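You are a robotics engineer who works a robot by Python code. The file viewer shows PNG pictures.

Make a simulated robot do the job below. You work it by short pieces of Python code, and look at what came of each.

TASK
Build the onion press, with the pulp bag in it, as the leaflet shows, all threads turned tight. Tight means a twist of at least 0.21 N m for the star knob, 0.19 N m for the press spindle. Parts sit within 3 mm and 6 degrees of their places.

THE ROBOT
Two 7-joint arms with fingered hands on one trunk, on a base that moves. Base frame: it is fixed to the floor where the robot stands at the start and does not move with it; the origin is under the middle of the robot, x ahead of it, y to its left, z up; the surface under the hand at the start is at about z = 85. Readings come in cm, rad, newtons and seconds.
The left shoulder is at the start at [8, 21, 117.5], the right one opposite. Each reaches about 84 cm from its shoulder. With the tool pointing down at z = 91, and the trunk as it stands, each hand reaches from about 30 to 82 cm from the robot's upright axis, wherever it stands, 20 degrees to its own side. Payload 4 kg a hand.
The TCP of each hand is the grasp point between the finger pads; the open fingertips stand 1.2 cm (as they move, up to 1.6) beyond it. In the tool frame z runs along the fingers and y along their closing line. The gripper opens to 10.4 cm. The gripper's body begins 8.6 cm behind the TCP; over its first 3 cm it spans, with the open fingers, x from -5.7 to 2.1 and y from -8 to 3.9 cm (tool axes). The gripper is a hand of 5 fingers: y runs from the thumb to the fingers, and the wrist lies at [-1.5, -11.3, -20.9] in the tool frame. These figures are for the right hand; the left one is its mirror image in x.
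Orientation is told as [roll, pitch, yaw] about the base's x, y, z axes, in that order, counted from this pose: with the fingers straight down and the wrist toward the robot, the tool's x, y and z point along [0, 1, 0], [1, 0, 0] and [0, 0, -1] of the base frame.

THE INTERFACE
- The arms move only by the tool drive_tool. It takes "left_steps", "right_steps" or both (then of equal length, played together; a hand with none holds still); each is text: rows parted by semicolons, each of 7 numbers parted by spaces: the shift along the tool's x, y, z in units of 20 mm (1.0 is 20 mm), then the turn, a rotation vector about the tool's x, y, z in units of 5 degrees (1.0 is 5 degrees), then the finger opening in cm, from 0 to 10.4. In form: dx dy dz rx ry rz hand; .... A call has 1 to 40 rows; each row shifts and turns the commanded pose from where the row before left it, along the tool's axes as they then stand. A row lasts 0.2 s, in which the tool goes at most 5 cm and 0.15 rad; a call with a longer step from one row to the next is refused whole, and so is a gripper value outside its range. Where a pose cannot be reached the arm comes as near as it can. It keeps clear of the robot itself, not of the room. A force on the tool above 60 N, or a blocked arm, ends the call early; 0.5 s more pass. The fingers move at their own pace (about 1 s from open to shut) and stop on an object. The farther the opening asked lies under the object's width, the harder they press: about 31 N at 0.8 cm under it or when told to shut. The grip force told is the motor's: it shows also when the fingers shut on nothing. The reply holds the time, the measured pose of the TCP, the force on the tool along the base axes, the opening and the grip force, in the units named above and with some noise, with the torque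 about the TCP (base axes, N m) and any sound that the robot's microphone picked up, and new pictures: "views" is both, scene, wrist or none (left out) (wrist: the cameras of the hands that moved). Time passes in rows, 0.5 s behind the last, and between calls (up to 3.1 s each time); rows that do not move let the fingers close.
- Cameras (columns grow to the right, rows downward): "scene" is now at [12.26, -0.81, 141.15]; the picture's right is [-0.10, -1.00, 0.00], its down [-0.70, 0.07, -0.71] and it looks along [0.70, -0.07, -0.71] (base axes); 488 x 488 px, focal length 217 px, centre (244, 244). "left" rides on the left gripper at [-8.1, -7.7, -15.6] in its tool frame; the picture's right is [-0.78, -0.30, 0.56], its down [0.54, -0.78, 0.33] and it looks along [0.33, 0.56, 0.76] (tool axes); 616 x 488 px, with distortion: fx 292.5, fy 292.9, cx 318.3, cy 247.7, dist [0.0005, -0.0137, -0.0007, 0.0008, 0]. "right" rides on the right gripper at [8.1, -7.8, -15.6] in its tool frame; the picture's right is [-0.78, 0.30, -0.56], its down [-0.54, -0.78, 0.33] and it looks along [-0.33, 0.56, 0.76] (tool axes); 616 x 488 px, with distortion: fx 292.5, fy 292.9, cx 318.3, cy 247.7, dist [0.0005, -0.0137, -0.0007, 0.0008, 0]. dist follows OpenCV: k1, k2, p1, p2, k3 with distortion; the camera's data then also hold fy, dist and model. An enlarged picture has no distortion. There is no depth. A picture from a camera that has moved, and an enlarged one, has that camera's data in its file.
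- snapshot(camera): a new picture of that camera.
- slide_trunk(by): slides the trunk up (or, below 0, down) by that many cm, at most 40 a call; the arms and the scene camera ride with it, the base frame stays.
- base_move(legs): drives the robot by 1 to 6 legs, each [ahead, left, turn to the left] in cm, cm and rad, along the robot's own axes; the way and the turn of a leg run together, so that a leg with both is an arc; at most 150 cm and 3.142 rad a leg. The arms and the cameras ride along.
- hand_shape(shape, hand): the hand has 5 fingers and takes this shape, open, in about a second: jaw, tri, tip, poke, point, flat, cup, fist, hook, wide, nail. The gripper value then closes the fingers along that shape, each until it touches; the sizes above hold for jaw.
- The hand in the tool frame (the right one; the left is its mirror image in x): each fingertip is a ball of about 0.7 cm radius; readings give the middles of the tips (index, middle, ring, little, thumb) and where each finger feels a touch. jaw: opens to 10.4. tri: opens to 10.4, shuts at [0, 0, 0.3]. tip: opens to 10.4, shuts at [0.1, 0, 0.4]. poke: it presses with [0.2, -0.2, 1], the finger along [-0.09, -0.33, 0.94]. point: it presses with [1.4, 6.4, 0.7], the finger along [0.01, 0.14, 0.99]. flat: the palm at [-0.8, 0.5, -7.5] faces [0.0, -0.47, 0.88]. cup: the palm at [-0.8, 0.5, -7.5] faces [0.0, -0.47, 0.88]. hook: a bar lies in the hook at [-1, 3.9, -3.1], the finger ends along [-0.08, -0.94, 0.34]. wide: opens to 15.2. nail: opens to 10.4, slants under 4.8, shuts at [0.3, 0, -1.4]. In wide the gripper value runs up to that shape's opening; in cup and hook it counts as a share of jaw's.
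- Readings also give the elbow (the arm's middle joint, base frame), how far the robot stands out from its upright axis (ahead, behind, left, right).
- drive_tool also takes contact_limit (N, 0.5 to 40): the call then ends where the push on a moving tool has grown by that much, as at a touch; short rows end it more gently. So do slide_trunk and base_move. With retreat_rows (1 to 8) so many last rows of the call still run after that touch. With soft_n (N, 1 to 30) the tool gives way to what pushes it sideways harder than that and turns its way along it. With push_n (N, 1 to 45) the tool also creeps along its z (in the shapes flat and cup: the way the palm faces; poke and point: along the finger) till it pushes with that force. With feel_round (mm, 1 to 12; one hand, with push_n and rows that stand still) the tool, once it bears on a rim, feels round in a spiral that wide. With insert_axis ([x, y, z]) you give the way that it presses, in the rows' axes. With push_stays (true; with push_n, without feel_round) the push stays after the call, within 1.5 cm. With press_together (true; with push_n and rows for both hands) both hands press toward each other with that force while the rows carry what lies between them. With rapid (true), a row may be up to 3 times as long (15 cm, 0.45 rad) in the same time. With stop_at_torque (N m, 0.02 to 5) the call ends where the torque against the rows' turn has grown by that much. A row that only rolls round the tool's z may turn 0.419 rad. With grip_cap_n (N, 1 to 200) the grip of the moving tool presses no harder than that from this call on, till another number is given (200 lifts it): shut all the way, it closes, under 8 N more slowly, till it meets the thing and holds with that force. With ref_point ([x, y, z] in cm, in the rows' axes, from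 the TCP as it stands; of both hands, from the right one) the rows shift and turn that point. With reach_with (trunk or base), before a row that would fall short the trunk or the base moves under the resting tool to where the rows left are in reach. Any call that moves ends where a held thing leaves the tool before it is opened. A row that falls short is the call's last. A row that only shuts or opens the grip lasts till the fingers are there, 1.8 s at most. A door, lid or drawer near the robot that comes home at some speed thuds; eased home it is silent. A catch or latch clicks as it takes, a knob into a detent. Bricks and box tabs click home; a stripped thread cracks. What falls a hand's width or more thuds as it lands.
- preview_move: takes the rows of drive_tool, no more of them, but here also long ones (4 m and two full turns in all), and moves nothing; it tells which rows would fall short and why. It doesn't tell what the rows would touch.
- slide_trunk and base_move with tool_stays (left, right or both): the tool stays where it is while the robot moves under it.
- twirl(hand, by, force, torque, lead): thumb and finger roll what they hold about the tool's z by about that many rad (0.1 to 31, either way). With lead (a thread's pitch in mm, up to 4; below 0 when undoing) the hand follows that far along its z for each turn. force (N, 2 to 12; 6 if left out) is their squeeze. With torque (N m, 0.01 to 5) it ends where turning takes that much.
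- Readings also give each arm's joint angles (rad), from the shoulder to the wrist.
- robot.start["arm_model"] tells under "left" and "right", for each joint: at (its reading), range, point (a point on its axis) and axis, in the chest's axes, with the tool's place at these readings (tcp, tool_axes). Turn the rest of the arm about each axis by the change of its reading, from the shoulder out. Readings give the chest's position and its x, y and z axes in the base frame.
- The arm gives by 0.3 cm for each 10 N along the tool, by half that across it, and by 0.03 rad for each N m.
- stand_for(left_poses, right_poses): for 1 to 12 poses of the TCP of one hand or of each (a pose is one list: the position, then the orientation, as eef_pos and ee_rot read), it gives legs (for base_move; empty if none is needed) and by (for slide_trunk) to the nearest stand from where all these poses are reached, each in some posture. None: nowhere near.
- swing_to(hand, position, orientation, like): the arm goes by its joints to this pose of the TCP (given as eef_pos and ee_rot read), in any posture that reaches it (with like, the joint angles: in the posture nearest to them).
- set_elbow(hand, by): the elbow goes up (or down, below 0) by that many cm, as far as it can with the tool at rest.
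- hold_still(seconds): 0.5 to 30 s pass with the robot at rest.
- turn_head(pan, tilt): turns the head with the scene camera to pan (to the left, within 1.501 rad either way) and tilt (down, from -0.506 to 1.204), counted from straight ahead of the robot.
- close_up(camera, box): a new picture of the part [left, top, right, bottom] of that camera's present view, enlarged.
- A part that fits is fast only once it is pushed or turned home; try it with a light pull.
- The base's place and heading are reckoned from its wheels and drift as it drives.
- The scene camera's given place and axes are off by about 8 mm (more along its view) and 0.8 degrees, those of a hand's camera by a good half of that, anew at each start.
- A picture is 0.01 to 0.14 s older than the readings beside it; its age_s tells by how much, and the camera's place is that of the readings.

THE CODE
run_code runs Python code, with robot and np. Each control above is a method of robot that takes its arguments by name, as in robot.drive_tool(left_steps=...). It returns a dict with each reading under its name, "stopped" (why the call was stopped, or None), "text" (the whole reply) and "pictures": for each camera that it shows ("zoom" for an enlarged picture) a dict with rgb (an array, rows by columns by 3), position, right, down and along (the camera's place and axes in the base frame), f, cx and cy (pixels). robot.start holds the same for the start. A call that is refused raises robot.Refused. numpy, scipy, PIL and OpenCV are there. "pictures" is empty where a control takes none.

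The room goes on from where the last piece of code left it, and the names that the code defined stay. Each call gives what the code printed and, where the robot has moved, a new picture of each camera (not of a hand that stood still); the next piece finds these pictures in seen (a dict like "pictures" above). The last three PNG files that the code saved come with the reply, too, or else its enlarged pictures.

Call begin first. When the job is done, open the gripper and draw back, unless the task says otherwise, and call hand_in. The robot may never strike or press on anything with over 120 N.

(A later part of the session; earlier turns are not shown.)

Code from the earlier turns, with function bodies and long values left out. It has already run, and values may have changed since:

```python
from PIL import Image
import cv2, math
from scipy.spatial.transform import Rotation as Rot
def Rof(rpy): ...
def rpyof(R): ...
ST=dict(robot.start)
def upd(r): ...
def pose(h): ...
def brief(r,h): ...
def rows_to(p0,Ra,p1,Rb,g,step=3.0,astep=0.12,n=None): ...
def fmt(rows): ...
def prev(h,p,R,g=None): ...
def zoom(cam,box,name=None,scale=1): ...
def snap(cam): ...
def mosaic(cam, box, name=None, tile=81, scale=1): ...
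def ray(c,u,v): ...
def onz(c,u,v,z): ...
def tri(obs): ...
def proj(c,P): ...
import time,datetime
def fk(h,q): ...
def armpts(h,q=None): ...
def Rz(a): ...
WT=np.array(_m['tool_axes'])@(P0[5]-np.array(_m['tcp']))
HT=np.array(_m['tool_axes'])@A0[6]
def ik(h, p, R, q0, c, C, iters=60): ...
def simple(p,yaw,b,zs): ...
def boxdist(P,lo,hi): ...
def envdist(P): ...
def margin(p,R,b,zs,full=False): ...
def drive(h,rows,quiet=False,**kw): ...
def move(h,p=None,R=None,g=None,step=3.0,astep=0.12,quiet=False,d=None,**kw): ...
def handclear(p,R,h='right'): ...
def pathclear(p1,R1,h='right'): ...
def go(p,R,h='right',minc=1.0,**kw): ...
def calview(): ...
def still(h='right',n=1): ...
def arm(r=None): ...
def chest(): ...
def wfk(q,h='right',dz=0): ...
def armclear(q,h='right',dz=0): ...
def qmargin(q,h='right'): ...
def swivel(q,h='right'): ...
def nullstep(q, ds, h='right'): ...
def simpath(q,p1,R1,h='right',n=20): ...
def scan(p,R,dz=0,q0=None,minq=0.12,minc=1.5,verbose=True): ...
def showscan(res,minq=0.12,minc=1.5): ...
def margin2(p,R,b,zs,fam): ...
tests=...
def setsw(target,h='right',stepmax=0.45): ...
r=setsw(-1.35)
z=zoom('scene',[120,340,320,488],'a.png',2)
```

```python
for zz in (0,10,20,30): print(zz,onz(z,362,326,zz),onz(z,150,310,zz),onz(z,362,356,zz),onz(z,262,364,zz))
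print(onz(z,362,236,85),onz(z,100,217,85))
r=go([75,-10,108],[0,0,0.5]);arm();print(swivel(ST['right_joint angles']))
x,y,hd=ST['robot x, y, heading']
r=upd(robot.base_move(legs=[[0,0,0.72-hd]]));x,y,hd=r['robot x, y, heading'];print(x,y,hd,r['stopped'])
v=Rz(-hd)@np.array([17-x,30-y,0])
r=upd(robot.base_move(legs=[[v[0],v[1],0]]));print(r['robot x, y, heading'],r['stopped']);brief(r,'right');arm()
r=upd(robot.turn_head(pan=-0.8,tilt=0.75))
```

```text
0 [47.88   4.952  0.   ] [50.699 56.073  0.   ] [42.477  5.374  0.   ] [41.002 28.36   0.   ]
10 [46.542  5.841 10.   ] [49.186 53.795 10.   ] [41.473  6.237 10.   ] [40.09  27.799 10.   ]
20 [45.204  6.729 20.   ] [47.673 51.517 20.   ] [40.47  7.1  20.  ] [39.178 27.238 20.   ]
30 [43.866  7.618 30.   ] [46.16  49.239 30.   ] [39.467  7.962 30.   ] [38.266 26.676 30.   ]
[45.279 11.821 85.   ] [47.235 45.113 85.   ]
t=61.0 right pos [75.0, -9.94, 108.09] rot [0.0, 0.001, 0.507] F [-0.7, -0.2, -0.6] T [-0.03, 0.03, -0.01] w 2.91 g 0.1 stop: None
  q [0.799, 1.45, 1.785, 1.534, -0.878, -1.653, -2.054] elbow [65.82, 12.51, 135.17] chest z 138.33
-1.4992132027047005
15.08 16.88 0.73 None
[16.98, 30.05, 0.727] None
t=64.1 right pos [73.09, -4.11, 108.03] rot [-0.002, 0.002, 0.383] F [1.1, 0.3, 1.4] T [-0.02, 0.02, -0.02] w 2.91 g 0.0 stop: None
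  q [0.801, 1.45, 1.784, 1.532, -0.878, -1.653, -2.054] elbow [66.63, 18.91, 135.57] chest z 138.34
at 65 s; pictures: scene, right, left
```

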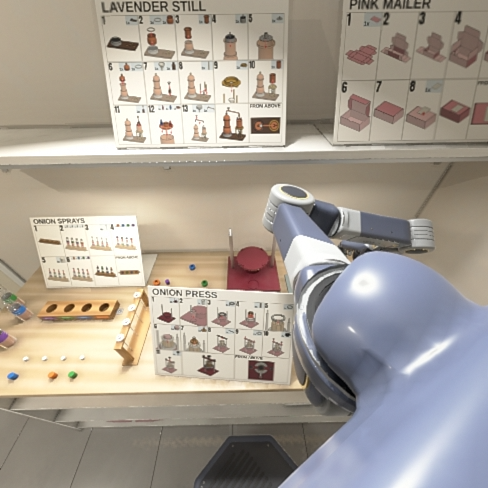

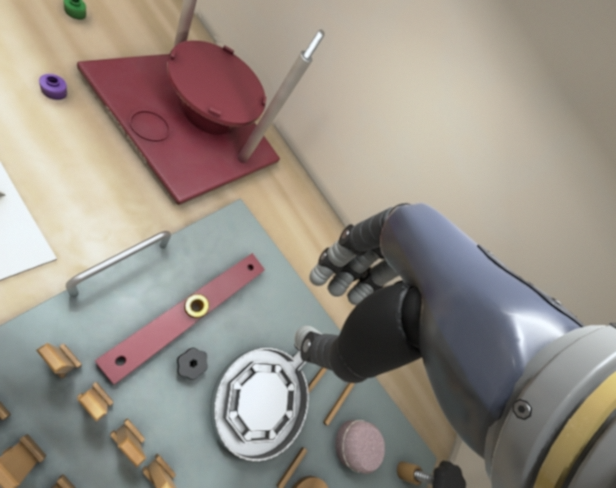

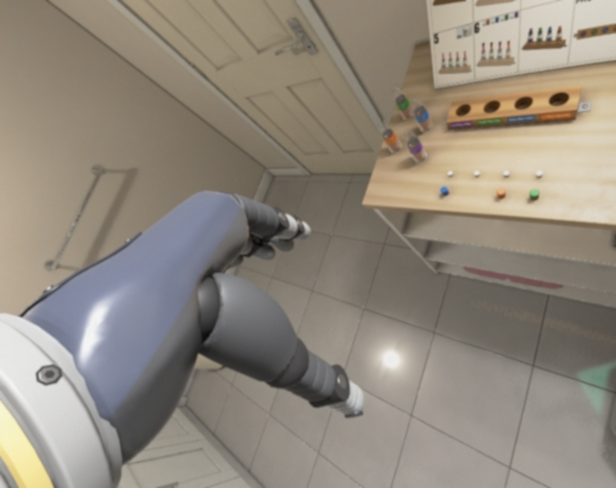

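```python
def go(p=None,R=None,h='right',minc=1.0,d=None,check=True,quiet=True,seg=15,**kw):
    p0,Ra=pose(h)
    if p is None: p=p0
    if d is not None: p=p0+np.array(d,float)
    p=np.array(p,float)
    if R is None: R=Ra
    if np.shape(R)==(3,): R=Rof(R)
    rv=Rot.from_matrix(Ra.T@R).as_rotvec()
    n=max(1,int(math.ceil(np.linalg.norm(p-p0)/seg)),int(math.ceil(np.linalg.norm(rv)/0.8)))
    if check:
        qs,e=simpath(np.array(ST[h+'_joint angles']),p,R,h,max(4,8*n));m=np.min([armclear(q,h) for q in qs],0)
        if e>0.3 or m.min()<minc: raise RuntimeError(f'plan: err {e:.2f} clearance {m} q {qs[-1]}')
    for i in range(1,n+1):
        pi=p0+(p-p0)*i/n;Ri=Ra@Rot.from_rotvec(rv*i/n).as_matrix()
        if check and i>1:
            qs,e=simpath(np.array(ST[h+'_joint angles']),pi,Ri,h,8);m=np.min([armclear(q,h) for q in qs],0)
            if m.min()<minc: raise RuntimeError(f'replan: err {e:.2f} clearance {m} q {qs[-1]}')
        r=move(h,pi,Ri,quiet=True,**kw)
        if r['stopped'] or r['short']: brief(r,h);raise RuntimeError('stopped/short '+str(r['stopped']))
    if not quiet: brief(r,h)
    return r
def fine(p,R,h='right',tol=0.03,atol=0.004,n=4,**kw):
    if np.shape(R)==(3,): R=Rof(R)
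    for i in range(n):
        p0,Ra=pose(h);e=np.linalg.norm(np.array(p)-p0);ea=np.linalg.norm(Rot.from_matrix(Ra.T@R).as_rotvec())
        if e<tol and ea<atol: break
        r=move(h,p,R,quiet=True,**kw)
        if r['stopped'] or r['short']: raise RuntimeError('fine stopped '+str(r['stopped']))
    p0,Ra=pose(h);return np.array(p)-p0
def st(h='right'):
    q=ST[h+'_joint angles'];print(f"{h} pos {np.round(ST[h+'_eef_pos'],2)} rot {np.round(ST[h+'_ee_rot'],3)} F {ST[h+'_contact_force']} w {ST[h+'_width']} g {ST[h+'_grip_force']} | sw {swivel(q,h):.2f} qm {qmargin(q,h).min():.2f}(j{qmargin(q,h).argmin()+1}) clr {np.round(armclear(q,h),1)} zs {ST['chest position'][2]}")
def full(cam,k=3):
    W,H=(488,488) if cam=='scene' else (616,488)
    zs=[zoom(cam,[i*W/k,j*H/k,(i+1)*W/k,(j+1)*H/k]) for j in range(k) for i in range(k)]
    f=zs[0]['f'];cx=np.median([z['cx']*f/z['f'] for z in zs[::k]]);cy=np.median([z['cy']*f/z['f'] for z in zs[:k]])
    out=np.zeros((H*k,W*k,3),np.uint8)
    for z in zs:
        s=f/z['f'];M=np.array([[s,0,cx-s*z['cx']],[0,s,cy-s*z['cy']]])
        w=cv2.warpAffine(z['rgb'],M,(W*k,H*k),flags=cv2.INTER_LINEAR,borderMode=cv2.BORDER_REPLICATE)
        m=cv2.warpAffine(np.ones(z['rgb'].shape[:2],np.uint8),M,(W*k,H*k),flags=cv2.INTER_NEAREST)>0
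        out[m]=w[m]
    c=dict(zs[0]);c.update(rgb=out,cx=cx,cy=cy,cam=cam);return c
CAL=[]
def calview():
    still();p,R=pose('right');c=full('right');c['tp']=p;c['tR']=R;c['q']=ST['right_joint angles'];CAL.append(c);st();return c
r=drive('right',[[0,0,0,0,0,0,0.5]]*2)
t0=time.time();c=calview();print(time.time()-t0,{a:b for a,b in c.items() if a!='rgb'})
Image.fromarray(c['rgb']).save('a.png')
```

```text
t=66.6 right pos [73.09, -4.26, 108.1] rot [0.0, 0.001, 0.383] F [0.6, -0.5, 0.2] T [0.0, 0.03, -0.03] w 0.47 g 0.1 stop: None
right pos [ 73.09  -4.26 108.1 ] rot [0.    0.001 0.383] F [0.7, 0.5, 0.7] w 0.54 g 0.0 | sw -1.50 qm 0.35(j6) clr [ 5.4  3.9  5.9 10.9] zs 138.5
7.424001693725586 {'position': array([ 62.82,   0.38, 123.48]), 'right': array([ 0.564, -0.61 ,  0.557]), 'down': array([-0.523, -0.785, -0.332]), 'along': array([ 0.64 , -0.104, -0.761]), 'f': 793.2, 'cx': np.float64(923.5), 'cy': np.float64(702.3488986784141), 'age_s': 0.023, 'cam': 'right', 'tp': array([ 73.09,  -4.26, 108.1 ]), 'tR': array([[-0.374,  0.928, -0.001],
       [ 0.928,  0.374, -0.   ],
       [-0.   , -0.001, -1.   ]]), 'q': [0.801, 1.45, 1.784, 1.532, -0.878, -1.653, -2.054]}
at 67 s; pictures: scene, right, a.png
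```

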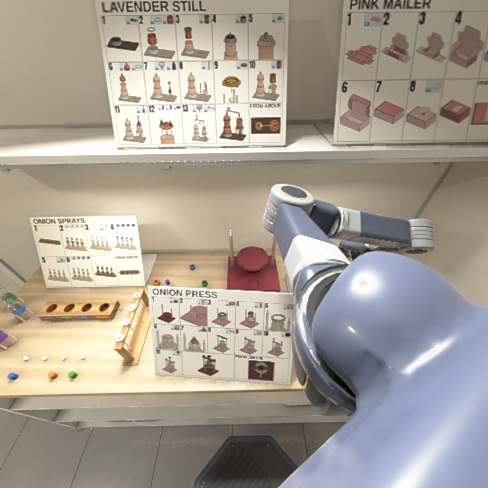

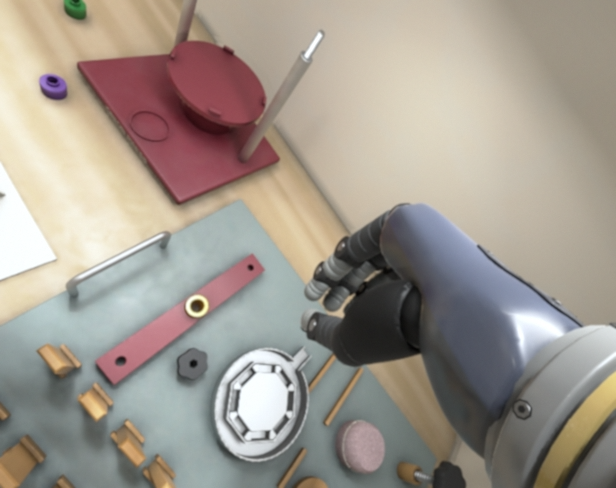

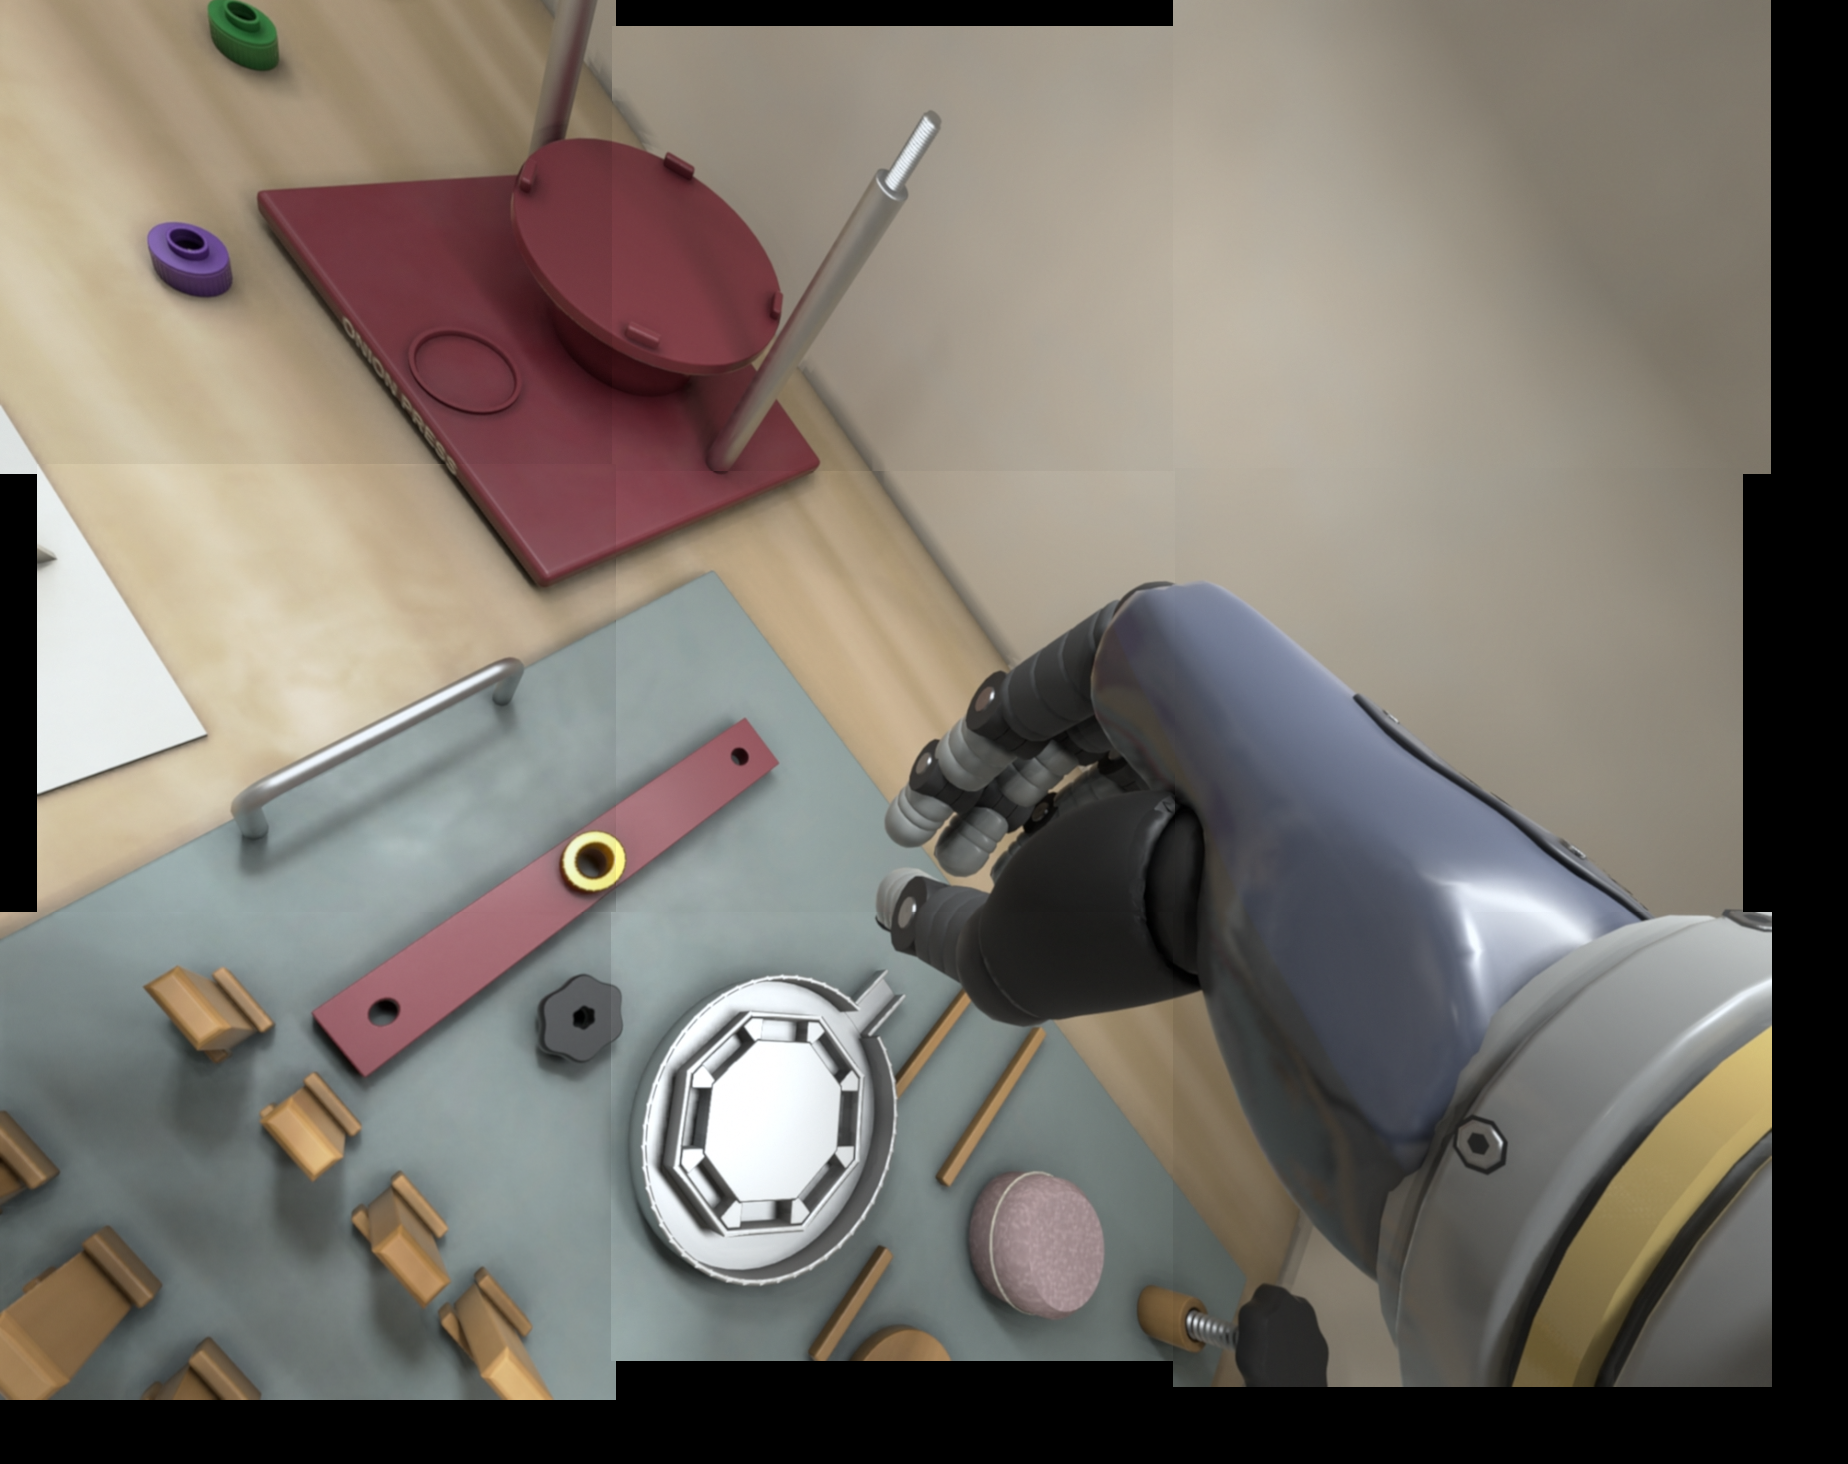

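```python
for p,rpy in [([76,-8,104],[0,0,1.1]),([72,-10,104],[0,0,0.0]),([72,-18,103],[0,0,-0.7]),([70,-10,104],[0,0,-1.4]),([70,-14,104],[0,0.35,-0.3]),([72,-6,102],[0.3,-0.2,0.2]),([82,6,106],[0,0,0.0]),([84,8,106],[0,0,0.8]),([82,20,108],[0,0,-0.7])]:
    try:
        go(p,rpy);calview()
    except RuntimeError as e: print('skip',p,rpy,e)
sheet([c['rgb'] for c in CAL[1:]],'a.png',scale=0.25)
```

```text
right pos [ 76.08  -8.04 103.82] rot [-0.003 -0.001  1.1  ] F [0.2, 0.1, 0.2] w 0.54 g 0.1 | sw -1.61 qm 0.21(j6) clr [9.5 8.  9.2 8.7] zs 138.58
right pos [ 71.94  -9.69 103.92] rot [ 0.005 -0.003 -0.001] F [0.0, -0.7, 0.5] w 0.54 g 0.0 | sw -1.45 qm 0.60(j6) clr [ 6.2  4.7  6.7 15.5] zs 138.33
right pos [ 72.01 -18.26 103.1 ] rot [-0.008  0.002 -0.696] F [0.7, -0.2, -0.4] w 0.54 g 0.1 | sw -1.39 qm 0.64(j3) clr [ 5.9  4.4  6.4 14.8] zs 138.17
right pos [ 69.92  -9.91 104.07] rot [ 0.002 -0.001 -1.402] F [-0.6, -0.2, -0.5] w 0.54 g 0.0 | sw -1.09 qm 0.39(j3) clr [ 5.4  3.9  5.8 11.3] zs 138.71
right pos [ 70.07 -13.93 104.19] rot [ 0.001  0.349 -0.296] F [0.0, -0.5, -0.2] w 0.54 g 0.0 | sw -1.17 qm 0.54(j3) clr [5.5 4.  6.  9.6] zs 138.05
right pos [ 72.02  -6.05 101.92] rot [ 0.293 -0.203  0.201] F [-0.1, -0.3, -0.1] w 0.54 g 0.1 | sw -1.04 qm 0.34(j3) clr [ 7.5  6.   8.  16.4] zs 136.93
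right pos [ 82.13   6.08 106.06] rot [-0.002 -0.001  0.001] F [0.1, -0.6, 0.2] w 0.54 g 0.1 | sw -1.04 qm 0.43(j3) clr [7.  5.5 5.3 7.4] zs 137.49
right pos [ 84.02   7.89 106.  ] rot [0.003 0.003 0.801] F [0.2, -0.2, 0.8] w 0.54 g 0.0 | sw -1.10 qm 0.48(j3) clr [5.  3.5 2.4 5.8] zs 137.43
right pos [ 81.96  20.07 108.25] rot [-0.002 -0.005 -0.698] F [-0.7, -0.5, -0.2] w 0.54 g 0.1 | sw -1.03 qm 0.39(j2) clr [18.1 16.6  5.6  4.7] zs 138.17
Traceback (most recent call last):
  File "code22", line 6, in <module>
    sheet([c['rgb'] for c in CAL[1:]],'a.png',scale=0.25)
    ^^^^^
NameError: name 'sheet' is not defined
at 94 s; pictures: scene, right, 215_zoom.png, 216_zoom.png, 217_zoom.png
```

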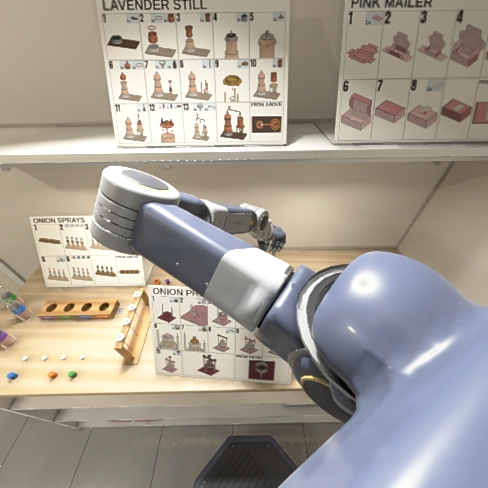

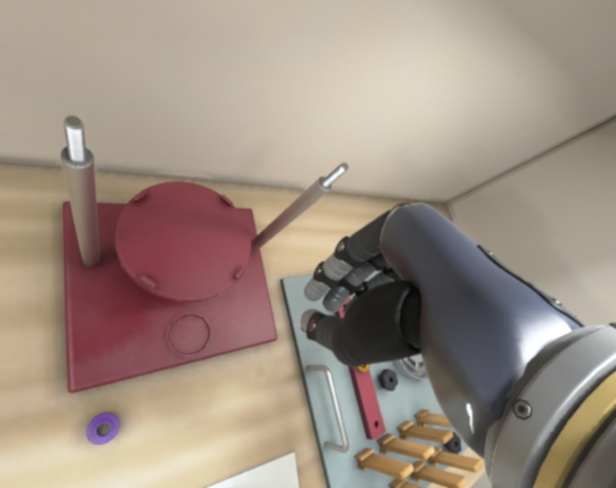

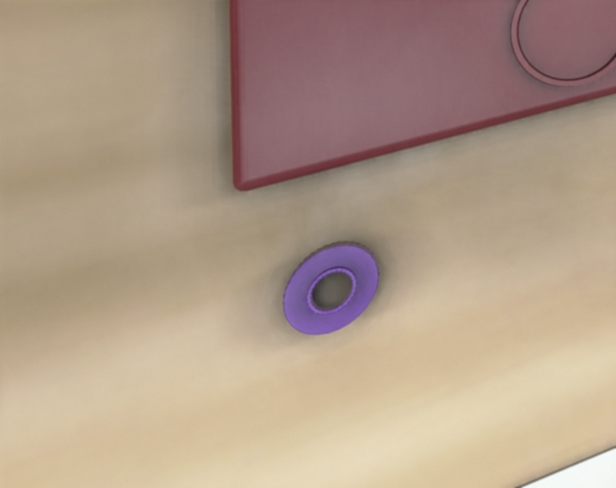

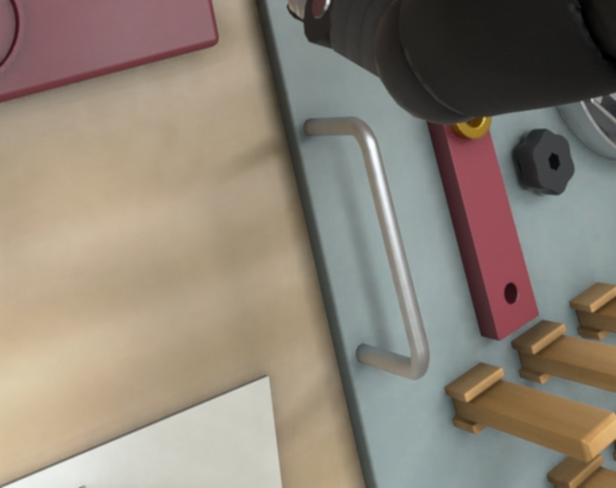

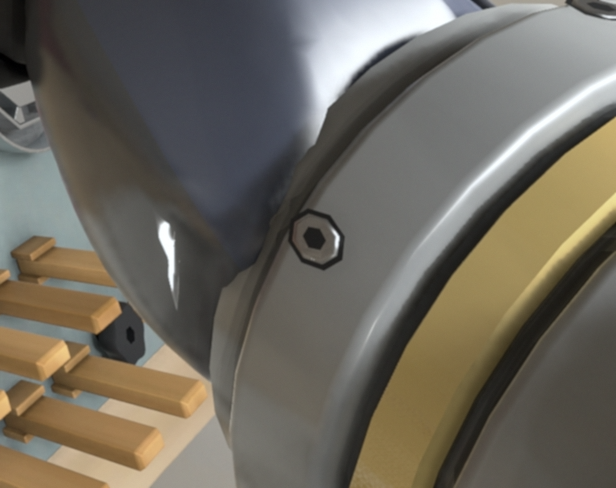

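```python
from scipy.optimize import least_squares
def sheet(ims,name,nc=3,scale=1):
    H=max(i.shape[0] for i in ims);W=max(i.shape[1] for i in ims);nc=min(nc,len(ims));nr=(len(ims)+nc-1)//nc
    o=np.zeros((H*nr,W*nc,3),np.uint8)
    for k,i in enumerate(ims): o[k//nc*H:k//nc*H+i.shape[0],k%nc*W:k%nc*W+i.shape[1]]=i
    im=Image.fromarray(o)
    if scale!=1: im=im.resize((int(im.width*scale),int(im.height*scale)),Image.LANCZOS)
    im.save(name)
COR={'right':np.zeros(6),'left':np.zeros(6),'scene':np.zeros(6)}
def corr(c,x=None,cam=None):
    if x is None: x=COR[cam or c.get('cam','right')]
    raw=c.get('raw',c)
    M=np.array([raw['right'],raw['down'],raw['along']]).T;M=Rot.from_matrix(M).as_matrix()
    M2=M@Rot.from_rotvec(x[:3]).as_matrix();o=dict(c);o['raw']={k:raw[k] for k in('position','right','down','along')}
    o.update(position=np.array(raw['position'])+M@x[3:6],right=M2[:,0],down=M2[:,1],along=M2[:,2]);return o
def ortho(c,P,half,res=0.02,ex=None,ey=None):
    # picture of plane through P; image up = +x, image right = -y
    ex=np.array([0,-1.,0]) if ex is None else np.array(ex,float);ey=np.array([-1.,0,0]) if ey is None else np.array(ey,float)
    hx,hy=(half,half) if np.isscalar(half) else half
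    a=np.arange(-int(round(hx/res)),int(round(hx/res))+1)*res;b=np.arange(-int(round(hy/res)),int(round(hy/res))+1)*res
    A,B=np.meshgrid(a,b);Q=np.array(P)+A.reshape(-1,1)*ex+B.reshape(-1,1)*ey
    uv=(proj(c,Q)-0.5).astype(np.float32).reshape(len(b),len(a),2)
    return cv2.remap(c['rgb'],uv[...,0],uv[...,1],cv2.INTER_CUBIC)
feat0=dict(hA=(384,1011,87.2),hB=(740,756,87.2),nut=(594,861,87.9),bc1=(314,1015,87.2),bc2=(365,1077,87.2),bc3=(746,718,87.2),bc4=(778,763,87.2),k1=(584,1018,87.6),tc=(714,571,86),lf=(207,735,85.2),pur=(188,239,86.5),ring=(466,371,86.5),grn=(241,12,86.5))
FP={k:onz(CAL[0],*v) for k,v in feat0.items()}
ims=[]
for c in CAL:
    ims+= [ortho(corr(c),FP[k],2.0,0.035) for k in FP]
sheet(ims,'a.png',nc=len(FP))
print(FP)
```

```text
{'hA': array([64.332,  0.535, 87.2  ]), 'hB': array([81.656, -0.26 , 87.2  ]), 'nut': array([72.93 ,  0.122, 87.9  ]), 'bc1': array([62.835,  1.901, 87.2  ]), 'bc2': array([62.706, -0.874, 87.2  ]), 'bc3': array([83.271,  1.067, 87.2  ]), 'bc4': array([83.072, -1.753, 87.2  ]), 'k1': array([68.855, -4.547, 87.6  ]), 'tc': array([88.169,  8.592, 86.   ]), 'lf': array([66.087, 12.805, 85.2  ]), 'pur': array([77.232, 31.78 , 86.5  ]), 'ring': array([83.697, 22.937, 86.5  ]), 'grn': array([86.508, 43.284, 86.5  ])}
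at 94 s; pictures: a.png
```

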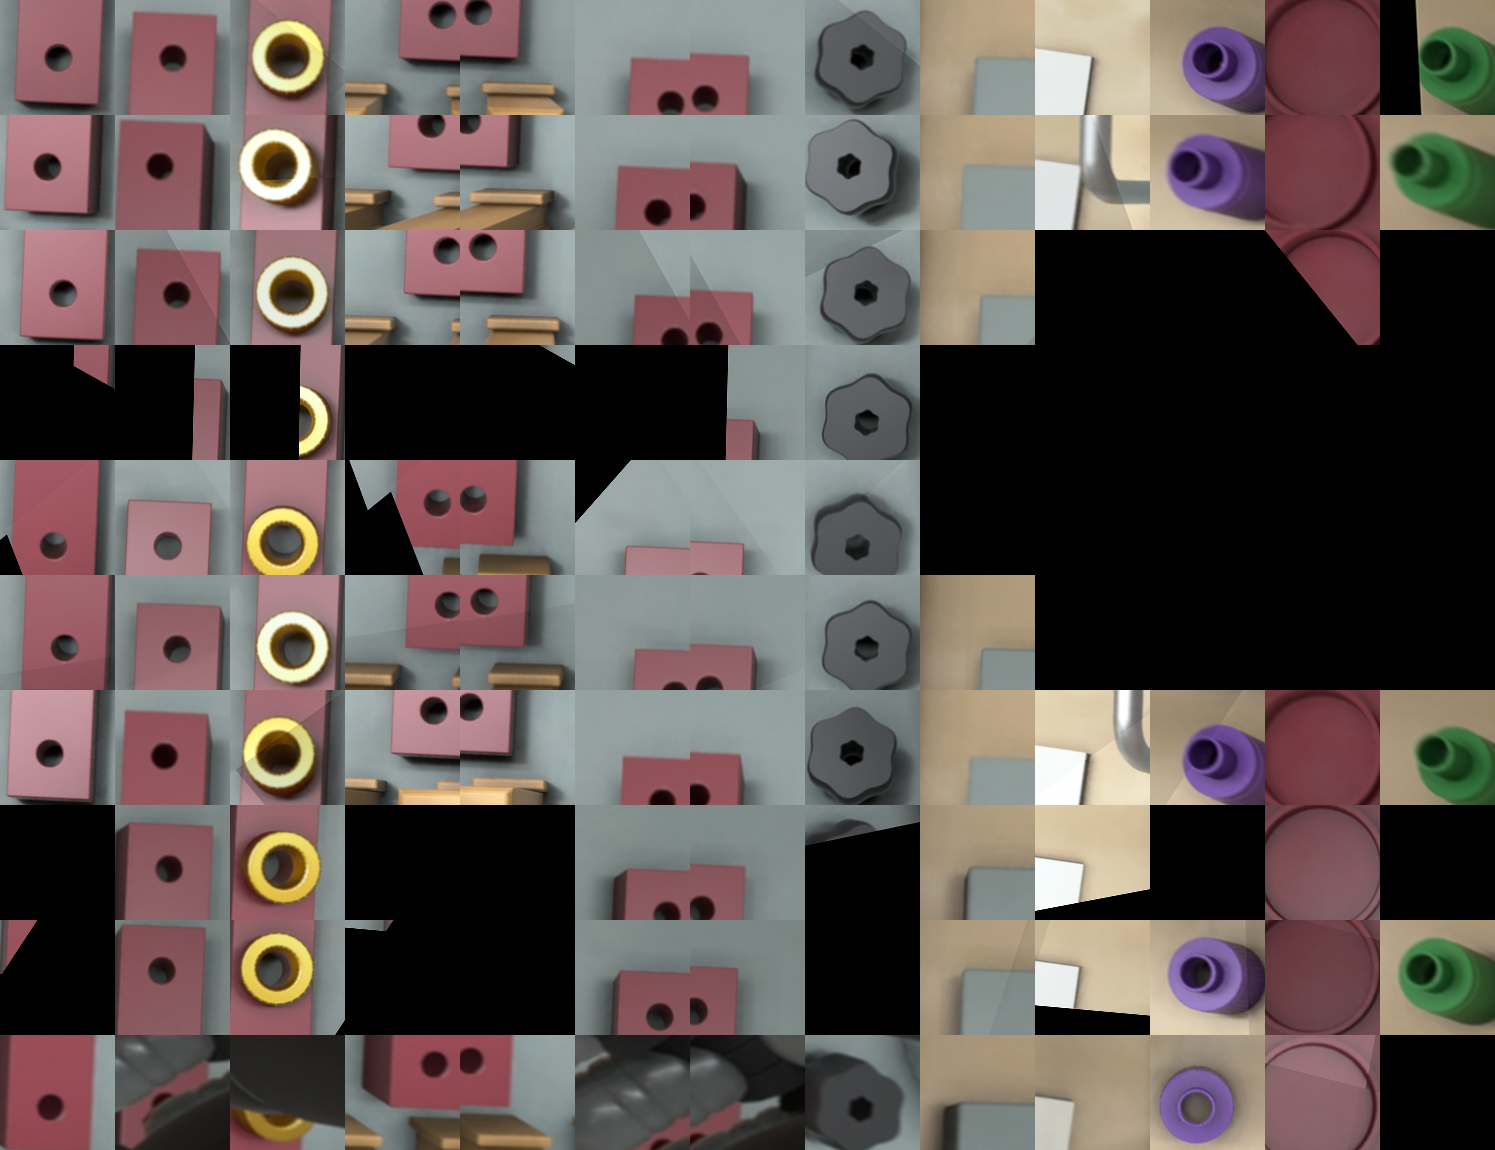

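```python
from scipy.ndimage import map_coordinates,gaussian_filter
def findcircle(c,P,r,search=1.0,res=0.02,sign=0,dr=0.08,arc=None,sig=1.0,ret=False):
    im=ortho(c,P,r+dr+search+0.15,res).astype(np.float32);n=im.shape[0]//2
    if (im.sum(2)==0).mean()>0.25: return None
    g=gaussian_filter(np.log(im+20),(sig,sig,0));gy,gx=np.gradient(g,axis=(0,1))
    th=np.linspace(0,2*np.pi,72,endpoint=False) if arc is None else np.linspace(arc[0],arc[1],60)
    cs,sn=np.cos(th),np.sin(th)
    def score(u,v,rr):
        X=np.asarray(u)[...,None]+rr/res*cs;Y=np.asarray(v)[...,None]+rr/res*sn
        rad=np.stack([map_coordinates(gx[...,k],[Y,X],order=1)*cs+map_coordinates(gy[...,k],[Y,X],order=1)*sn for k in range(3)],-1)
        m=np.linalg.norm(rad,axis=-1) if sign==0 else np.maximum(0,sign*rad.sum(-1)/1.7)
        return np.sqrt(m).mean(-1)
    s=int(search/res);a=np.arange(-s,s+1,2);U,V=np.meshgrid(a+n,a+n);best=(-1,)
    for rr in np.linspace(r-dr,r+dr,5 if dr>0 else 1):
        S=score(U,V,rr);i=np.unravel_index(S.argmax(),S.shape)
        if S[i]>best[0]: best=(S[i],U[i],V[i],rr)
    from scipy.optimize import minimize
    x0=np.array([best[1],best[2],best[3]/res],float)
    o=minimize(lambda x:-score(x[0],x[1],x[2]*res if dr>0 else r),x0,method='Nelder-Mead',options=dict(xatol=0.03,fatol=1e-5,initial_simplex=np.vstack([x0,x0+np.eye(3)])))
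    u,v,rr=o.x
    Q=np.array(P)+np.array([-(v-n)*res,-(u-n)*res,0])
    return Q,rr*res if dr>0 else r,-o.fun
CF=dict(hA=(0.47,1),hB=(0.47,1),nut=(1.2,-1),k1=(0.42,1),pur=(0.55,0),ring=(1.93,0))
valid=dict(hA=[0,1,2,4,5,6,9],hB=[0,1,2,4,5,6,7,8],nut=[0,1,2,4,5,6,7,8],k1=[0,1,2,3,4,5,6,9],pur=[0,1,6,8,9],ring=[0,1,6,7,8,9])
def collect(search):
    obs=[]
    for k,(r_,sg) in CF.items():
        for i in valid[k]:
            c=corr(CAL[i]);o=findcircle(c,FP[k],r_,search,sign=sg,dr=0.05)
            if o: obs.append((k,i,proj(c,o[0])[0],o[1],o[2]))
    return obs
def BA(obs):
    ks=list(CF)
    def res(x):
        cs=[corr(c,x[:6]) for c in CAL]
        return np.concatenate([proj(cs[i],x[6+3*ks.index(k):9+3*ks.index(k)])[0]-uv for k,i,uv,_,_ in obs]+[x[:3]/0.01*0.5,x[3:6]/0.5*0.5])
    o=least_squares(res,np.r_[COR['right'],np.concatenate([FP[k] for k in ks])],loss='soft_l1',f_scale=1.0)
    COR['right']=o.x[:6]
    for j,k in enumerate(ks): FP[k]=o.x[6+3*j:9+3*j]
    e=o.fun[:-6].reshape(-1,2);print('rms px',np.sqrt((e**2).mean()),'median',np.median(np.linalg.norm(e,axis=1)),COR['right'],np.sqrt(np.diag(np.linalg.inv(o.jac.T@o.jac)))[:6]);return e
for s_ in (1.2,0.5,0.25):
    obs=collect(s_);e=BA(obs)
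for k in CF: print(k,FP[k],[(i,round(r_,2),tuple(np.round(ee,1).tolist())) for (kk,i,_,r_,_),ee in zip(obs,e) if kk==k])
```

```text
rms px 2.2848295191640617 median 1.5402688888270757 [-0.002  0.001 -0.004 -0.295 -0.452 -0.863] [0.003 0.002 0.003 0.08  0.127 0.052]
rms px 2.333619221434808 median 1.4667305346345585 [-0.002  0.    -0.005 -0.279 -0.476 -0.852] [0.003 0.002 0.002 0.077 0.123 0.051]
rms px 2.1012923902773757 median 1.4821025436354875 [-0.002  0.    -0.004 -0.273 -0.477 -0.846] [0.003 0.002 0.002 0.078 0.123 0.051]
hA [63.794  1.017 87.472] [(0, np.float64(0.44), (-0.3, -1.6)), (1, np.float64(0.46), (0.4, 0.8)), (2, np.float64(0.47), (-1.0, 0.6)), (4, np.float64(0.48), (-0.4, -1.6)), (5, np.float64(0.47), (-1.2, 0.7)), (6, np.float64(0.47), (9.1, 0.0)), (9, np.float64(0.43), (0.4, 0.6))]
hB [81.283  0.311 87.502] [(0, np.float64(0.44), (-0.9, -1.2)), (1, np.float64(0.43), (-0.4, 1.0)), (2, np.float64(0.45), (-0.4, -0.8)), (4, np.float64(0.49), (-0.1, 0.2)), (5, np.float64(0.47), (0.2, 0.2)), (6, np.float64(0.43), (4.3, -0.0)), (7, np.float64(0.46), (1.3, -0.5)), (8, np.float64(0.47), (-1.9, 0.1))]
nut [72.547  0.675 88.19 ] [(0, np.float64(1.26), (-1.0, -1.2)), (1, np.float64(1.25), (0.2, 1.2)), (2, np.float64(1.25), (-0.8, -0.4)), (4, np.float64(1.25), (0.3, -0.1)), (5, np.float64(1.25), (-0.5, 0.4)), (6, np.float64(1.25), (6.2, 0.2)), (7, np.float64(1.26), (1.9, -1.3)), (8, np.float64(1.25), (-2.3, -0.1))]
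k1 [68.372 -4.017 88.137] [(0, np.float64(0.4), (-1.1, -0.5)), (1, np.float64(0.4), (0.3, 0.4)), (2, np.float64(0.41), (-0.9, 0.6)), (3, np.float64(0.42), (0.2, -1.7)), (4, np.float64(0.42), (0.0, 0.0)), (5, np.float64(0.41), (-1.0, 0.8)), (6, np.float64(0.4), (7.1, -0.4)), (9, np.float64(0.38), (0.4, 1.6))]
pur [76.771 32.834 86.567] [(0, np.float64(0.52), (-3.4, -3.7)), (1, np.float64(0.51), (-0.3, 3.6)), (6, np.float64(0.52), (3.7, 0.7)), (8, np.float64(0.54), (0.3, -1.4)), (9, np.float64(0.57), (0.5, 0.1))]
ring [83.326 23.803 86.63 ] [(0, np.float64(2.21), (-0.6, -3.5)), (1, np.float64(2.19), (-0.2, 1.2)), (6, np.float64(2.26), (2.2, 0.2)), (7, np.float64(2.22), (0.2, 2.1)), (8, np.float64(2.02), (5.8, -4.1)), (9, np.float64(2.21), (-0.1, 2.6))]
at 94 s; pictures: none, as the robot has not moved
```

```python
CF['ring']=(2.22,0);CF['nut']=(1.25,-1);CF['hA']=(.46,1);CF['hB']=(.46,1);CF['pur']=(.53,0)
for k in valid: valid[k]=[i for i in valid[k] if i!=6]
for s_ in (0.3,0.2):
    obs=collect(s_);e=BA(obs)
for k in CF: print(k,FP[k],' '.join(f'{i}:({ee[0]:.1f},{ee[1]:.1f})' for (kk,i,_,r_,_),ee in zip(obs,e) if kk==k))
CC=[corr(c) for c in CAL]
def grid(im,P,res,step=1.0):
    im=im.copy();H,W=im.shape[:2];cy,cx=H//2,W//2
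    for x in np.arange(math.ceil((P[0]-cy*res)/step)*step,P[0]+cy*res,step):
        v=int(round(cy-(x-P[0])/res));cv2.line(im,(0,v),(8,v),(0,255,0),1);cv2.putText(im,f'{x:g}',(9,v+4),0,0.35,(0,255,0),1)
    for y in np.arange(math.ceil((P[1]-cx*res)/step)*step,P[1]+cx*res,step):
        u=int(round(cx-(y-P[1])/res));cv2.line(im,(u,0),(u,8),(0,255,0),1);cv2.putText(im,f'{y:g}',(u-8,19),0,0.35,(0,255,0),1)
    cv2.drawMarker(im,(cx,cy),(0,255,0),cv2.MARKER_CROSS,9,1)
    return im
def og(c,P,half,res=0.02,step=1.0): return grid(ortho(c,P,half,res),P,res,step)
print(tri([(CC[0],931,117),(CC[9],*((np.array([343,166.5])-[318.3,247.7])/292.5*CC[9]['f']+[CC[9]['cx'],CC[9]['cy']]))]))
sheet([og(CC[i],[92.5,23.5,93.5],10.5,0.045,2) for i in (7,8,9)],'a.png')
sheet([og(CC[i],[71.5,-13.5,87.5],7.5,0.033,2) for i in (2,3,4)],'b.png')
```

```text
rms px 1.1840544221385516 median 1.2119859665399522 [-0.002 -0.002 -0.003 -0.274 -0.441 -0.738] [0.003 0.003 0.002 0.091 0.116 0.076]
rms px 1.1094865450755391 median 1.1880451512211603 [-0.002 -0.001 -0.003 -0.287 -0.437 -0.742] [0.003 0.003 0.002 0.088 0.112 0.074]
hA [63.797  1.033 87.335] 0:(0.1,-1.6) 1:(0.5,1.2) 2:(-1.0,0.8) 4:(-0.3,-1.0) 5:(-0.3,-0.0) 9:(1.0,0.6)
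hB [81.296  0.307 87.371] 0:(-0.5,-1.1) 1:(-0.1,1.2) 2:(-0.3,-0.5) 4:(0.1,0.5) 5:(0.5,-0.2) 7:(1.8,-0.6) 8:(-1.0,0.2)
nut [72.553  0.678 88.076] 0:(-0.6,-1.1) 1:(0.4,1.3) 2:(-0.7,-0.1) 4:(0.4,0.2) 5:(0.2,-0.0) 7:(2.6,-1.4) 8:(-1.4,0.0)
k1 [68.383 -4.01  88.027] 0:(-0.5,-0.6) 1:(0.7,0.6) 2:(-0.7,0.6) 3:(0.2,-1.5) 4:(0.1,0.3) 5:(-0.4,0.0) 9:(1.3,1.3)
pur [76.789 32.86  86.353] 0:(-3.1,-1.2) 1:(-0.2,3.0) 8:(0.6,0.2) 9:(0.3,-0.2)
ring [83.434 23.822 86.304] 0:(-1.4,-2.4) 1:(-0.2,2.3) 7:(3.1,0.9) 8:(0.8,-1.7) 9:(-0.2,0.8)
(array([ 92.695,  14.784, 108.887]), [0.035, 0.035])
at 94 s; pictures: a.png, b.png
```

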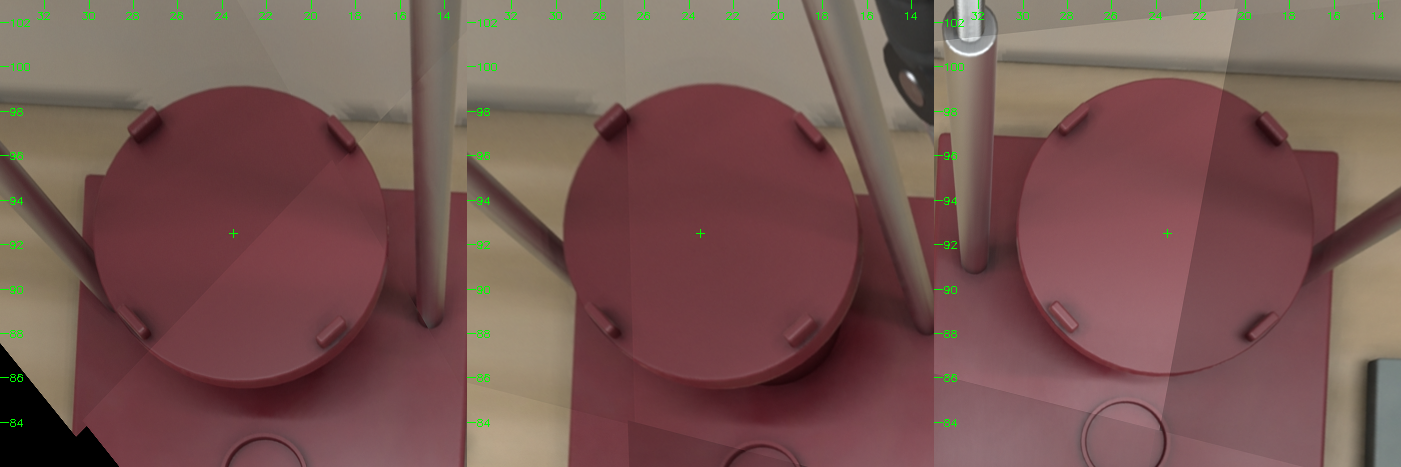

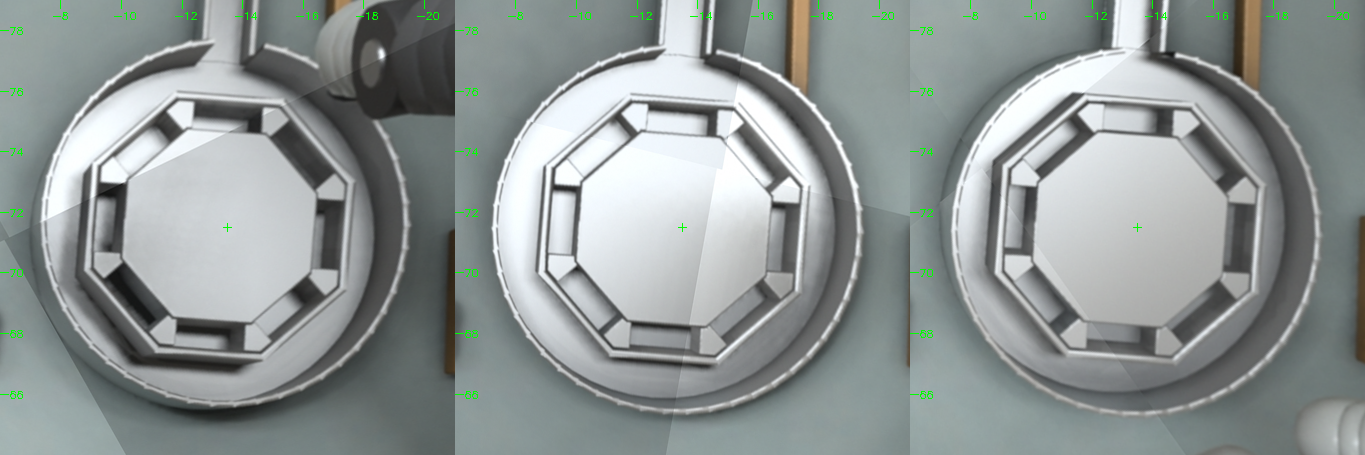

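```python
def mvcircle(cs,P,r,search=0.6,dr=0.15,it=3,**kw):
    P=np.array(P,float)
    for k in range(it):
        os=[(c,findcircle(c,P,r,search,dr=dr,**kw)) for c in cs];os=[(c,o) for c,o in os if o]
        P2,e=tri([(c,*proj(c,o[0])[0]) for c,o in os]);r=np.median([o[1]*(c['position'][2]-P2[2])/(c['position'][2]-P[2]) for c,o in os]);P=P2;search=max(0.12,search/2.5);dr=max(dr/2,0.02)
    return P,round(float(r),3),e
print('pedestal',mvcircle([CC[i] for i in (0,1,7,8,9)],[92.7,23.3,93.2],6.6,0.8,res=0.03))
print('pan rim',mvcircle([CC[i] for i in (0,1,2,3,4,5)],[71.4,-13.3,87.8],6.05,0.5,res=0.03))
go([78,6,108],[0,0,-0.3]);go([74,-20,106],[0,0,-0.6]);
V=[]
for p,rpy in [([74,-26,104],[0,0,-0.7]),([72,-30,104],[0,0,-1.4]),([68,-28,104],[0,0,-0.2])]:
    try:
        go(p,rpy);V.append(corr(calview()))
    except RuntimeError as e: print('skip',p,rpy,e)
Image.fromarray(V[0]['rgb']).resize((1232,976)).save('a.png')
```

```text
pedestal (array([93.006, 23.386, 92.875]), 6.778, [0.132, 0.148, 0.078, 0.027, 0.086])
pan rim (array([ 71.478, -13.158,  88.212]), 5.943, [0.025, 0.042, 0.016, 0.029, 0.019, 0.035])
right pos [ 73.77 -25.89 104.06] rot [ 0.006  0.001 -0.707] F [0.6, 0.2, 0.4] w 0.54 g 0.0 | sw -1.42 qm 0.72(j1) clr [ 7.9  6.4  8.4 12.8] zs 137.84
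right pos [ 72.16 -29.9  103.84] rot [ 0.    -0.008 -1.399] F [0.5, 1.3, -0.1] w 0.54 g 0.0 | sw -1.55 qm 0.75(j1) clr [ 9.   7.5  9.5 10.3] zs 137.72
right pos [ 68.05 -27.87 104.1 ] rot [ 0.002  0.003 -0.201] F [-0.8, 0.6, -0.2] w 0.54 g 0.0 | sw -1.42 qm 0.43(j1) clr [11.9 10.4 12.4 13.6] zs 137.89
at 107 s; pictures: scene, right, a.png
```

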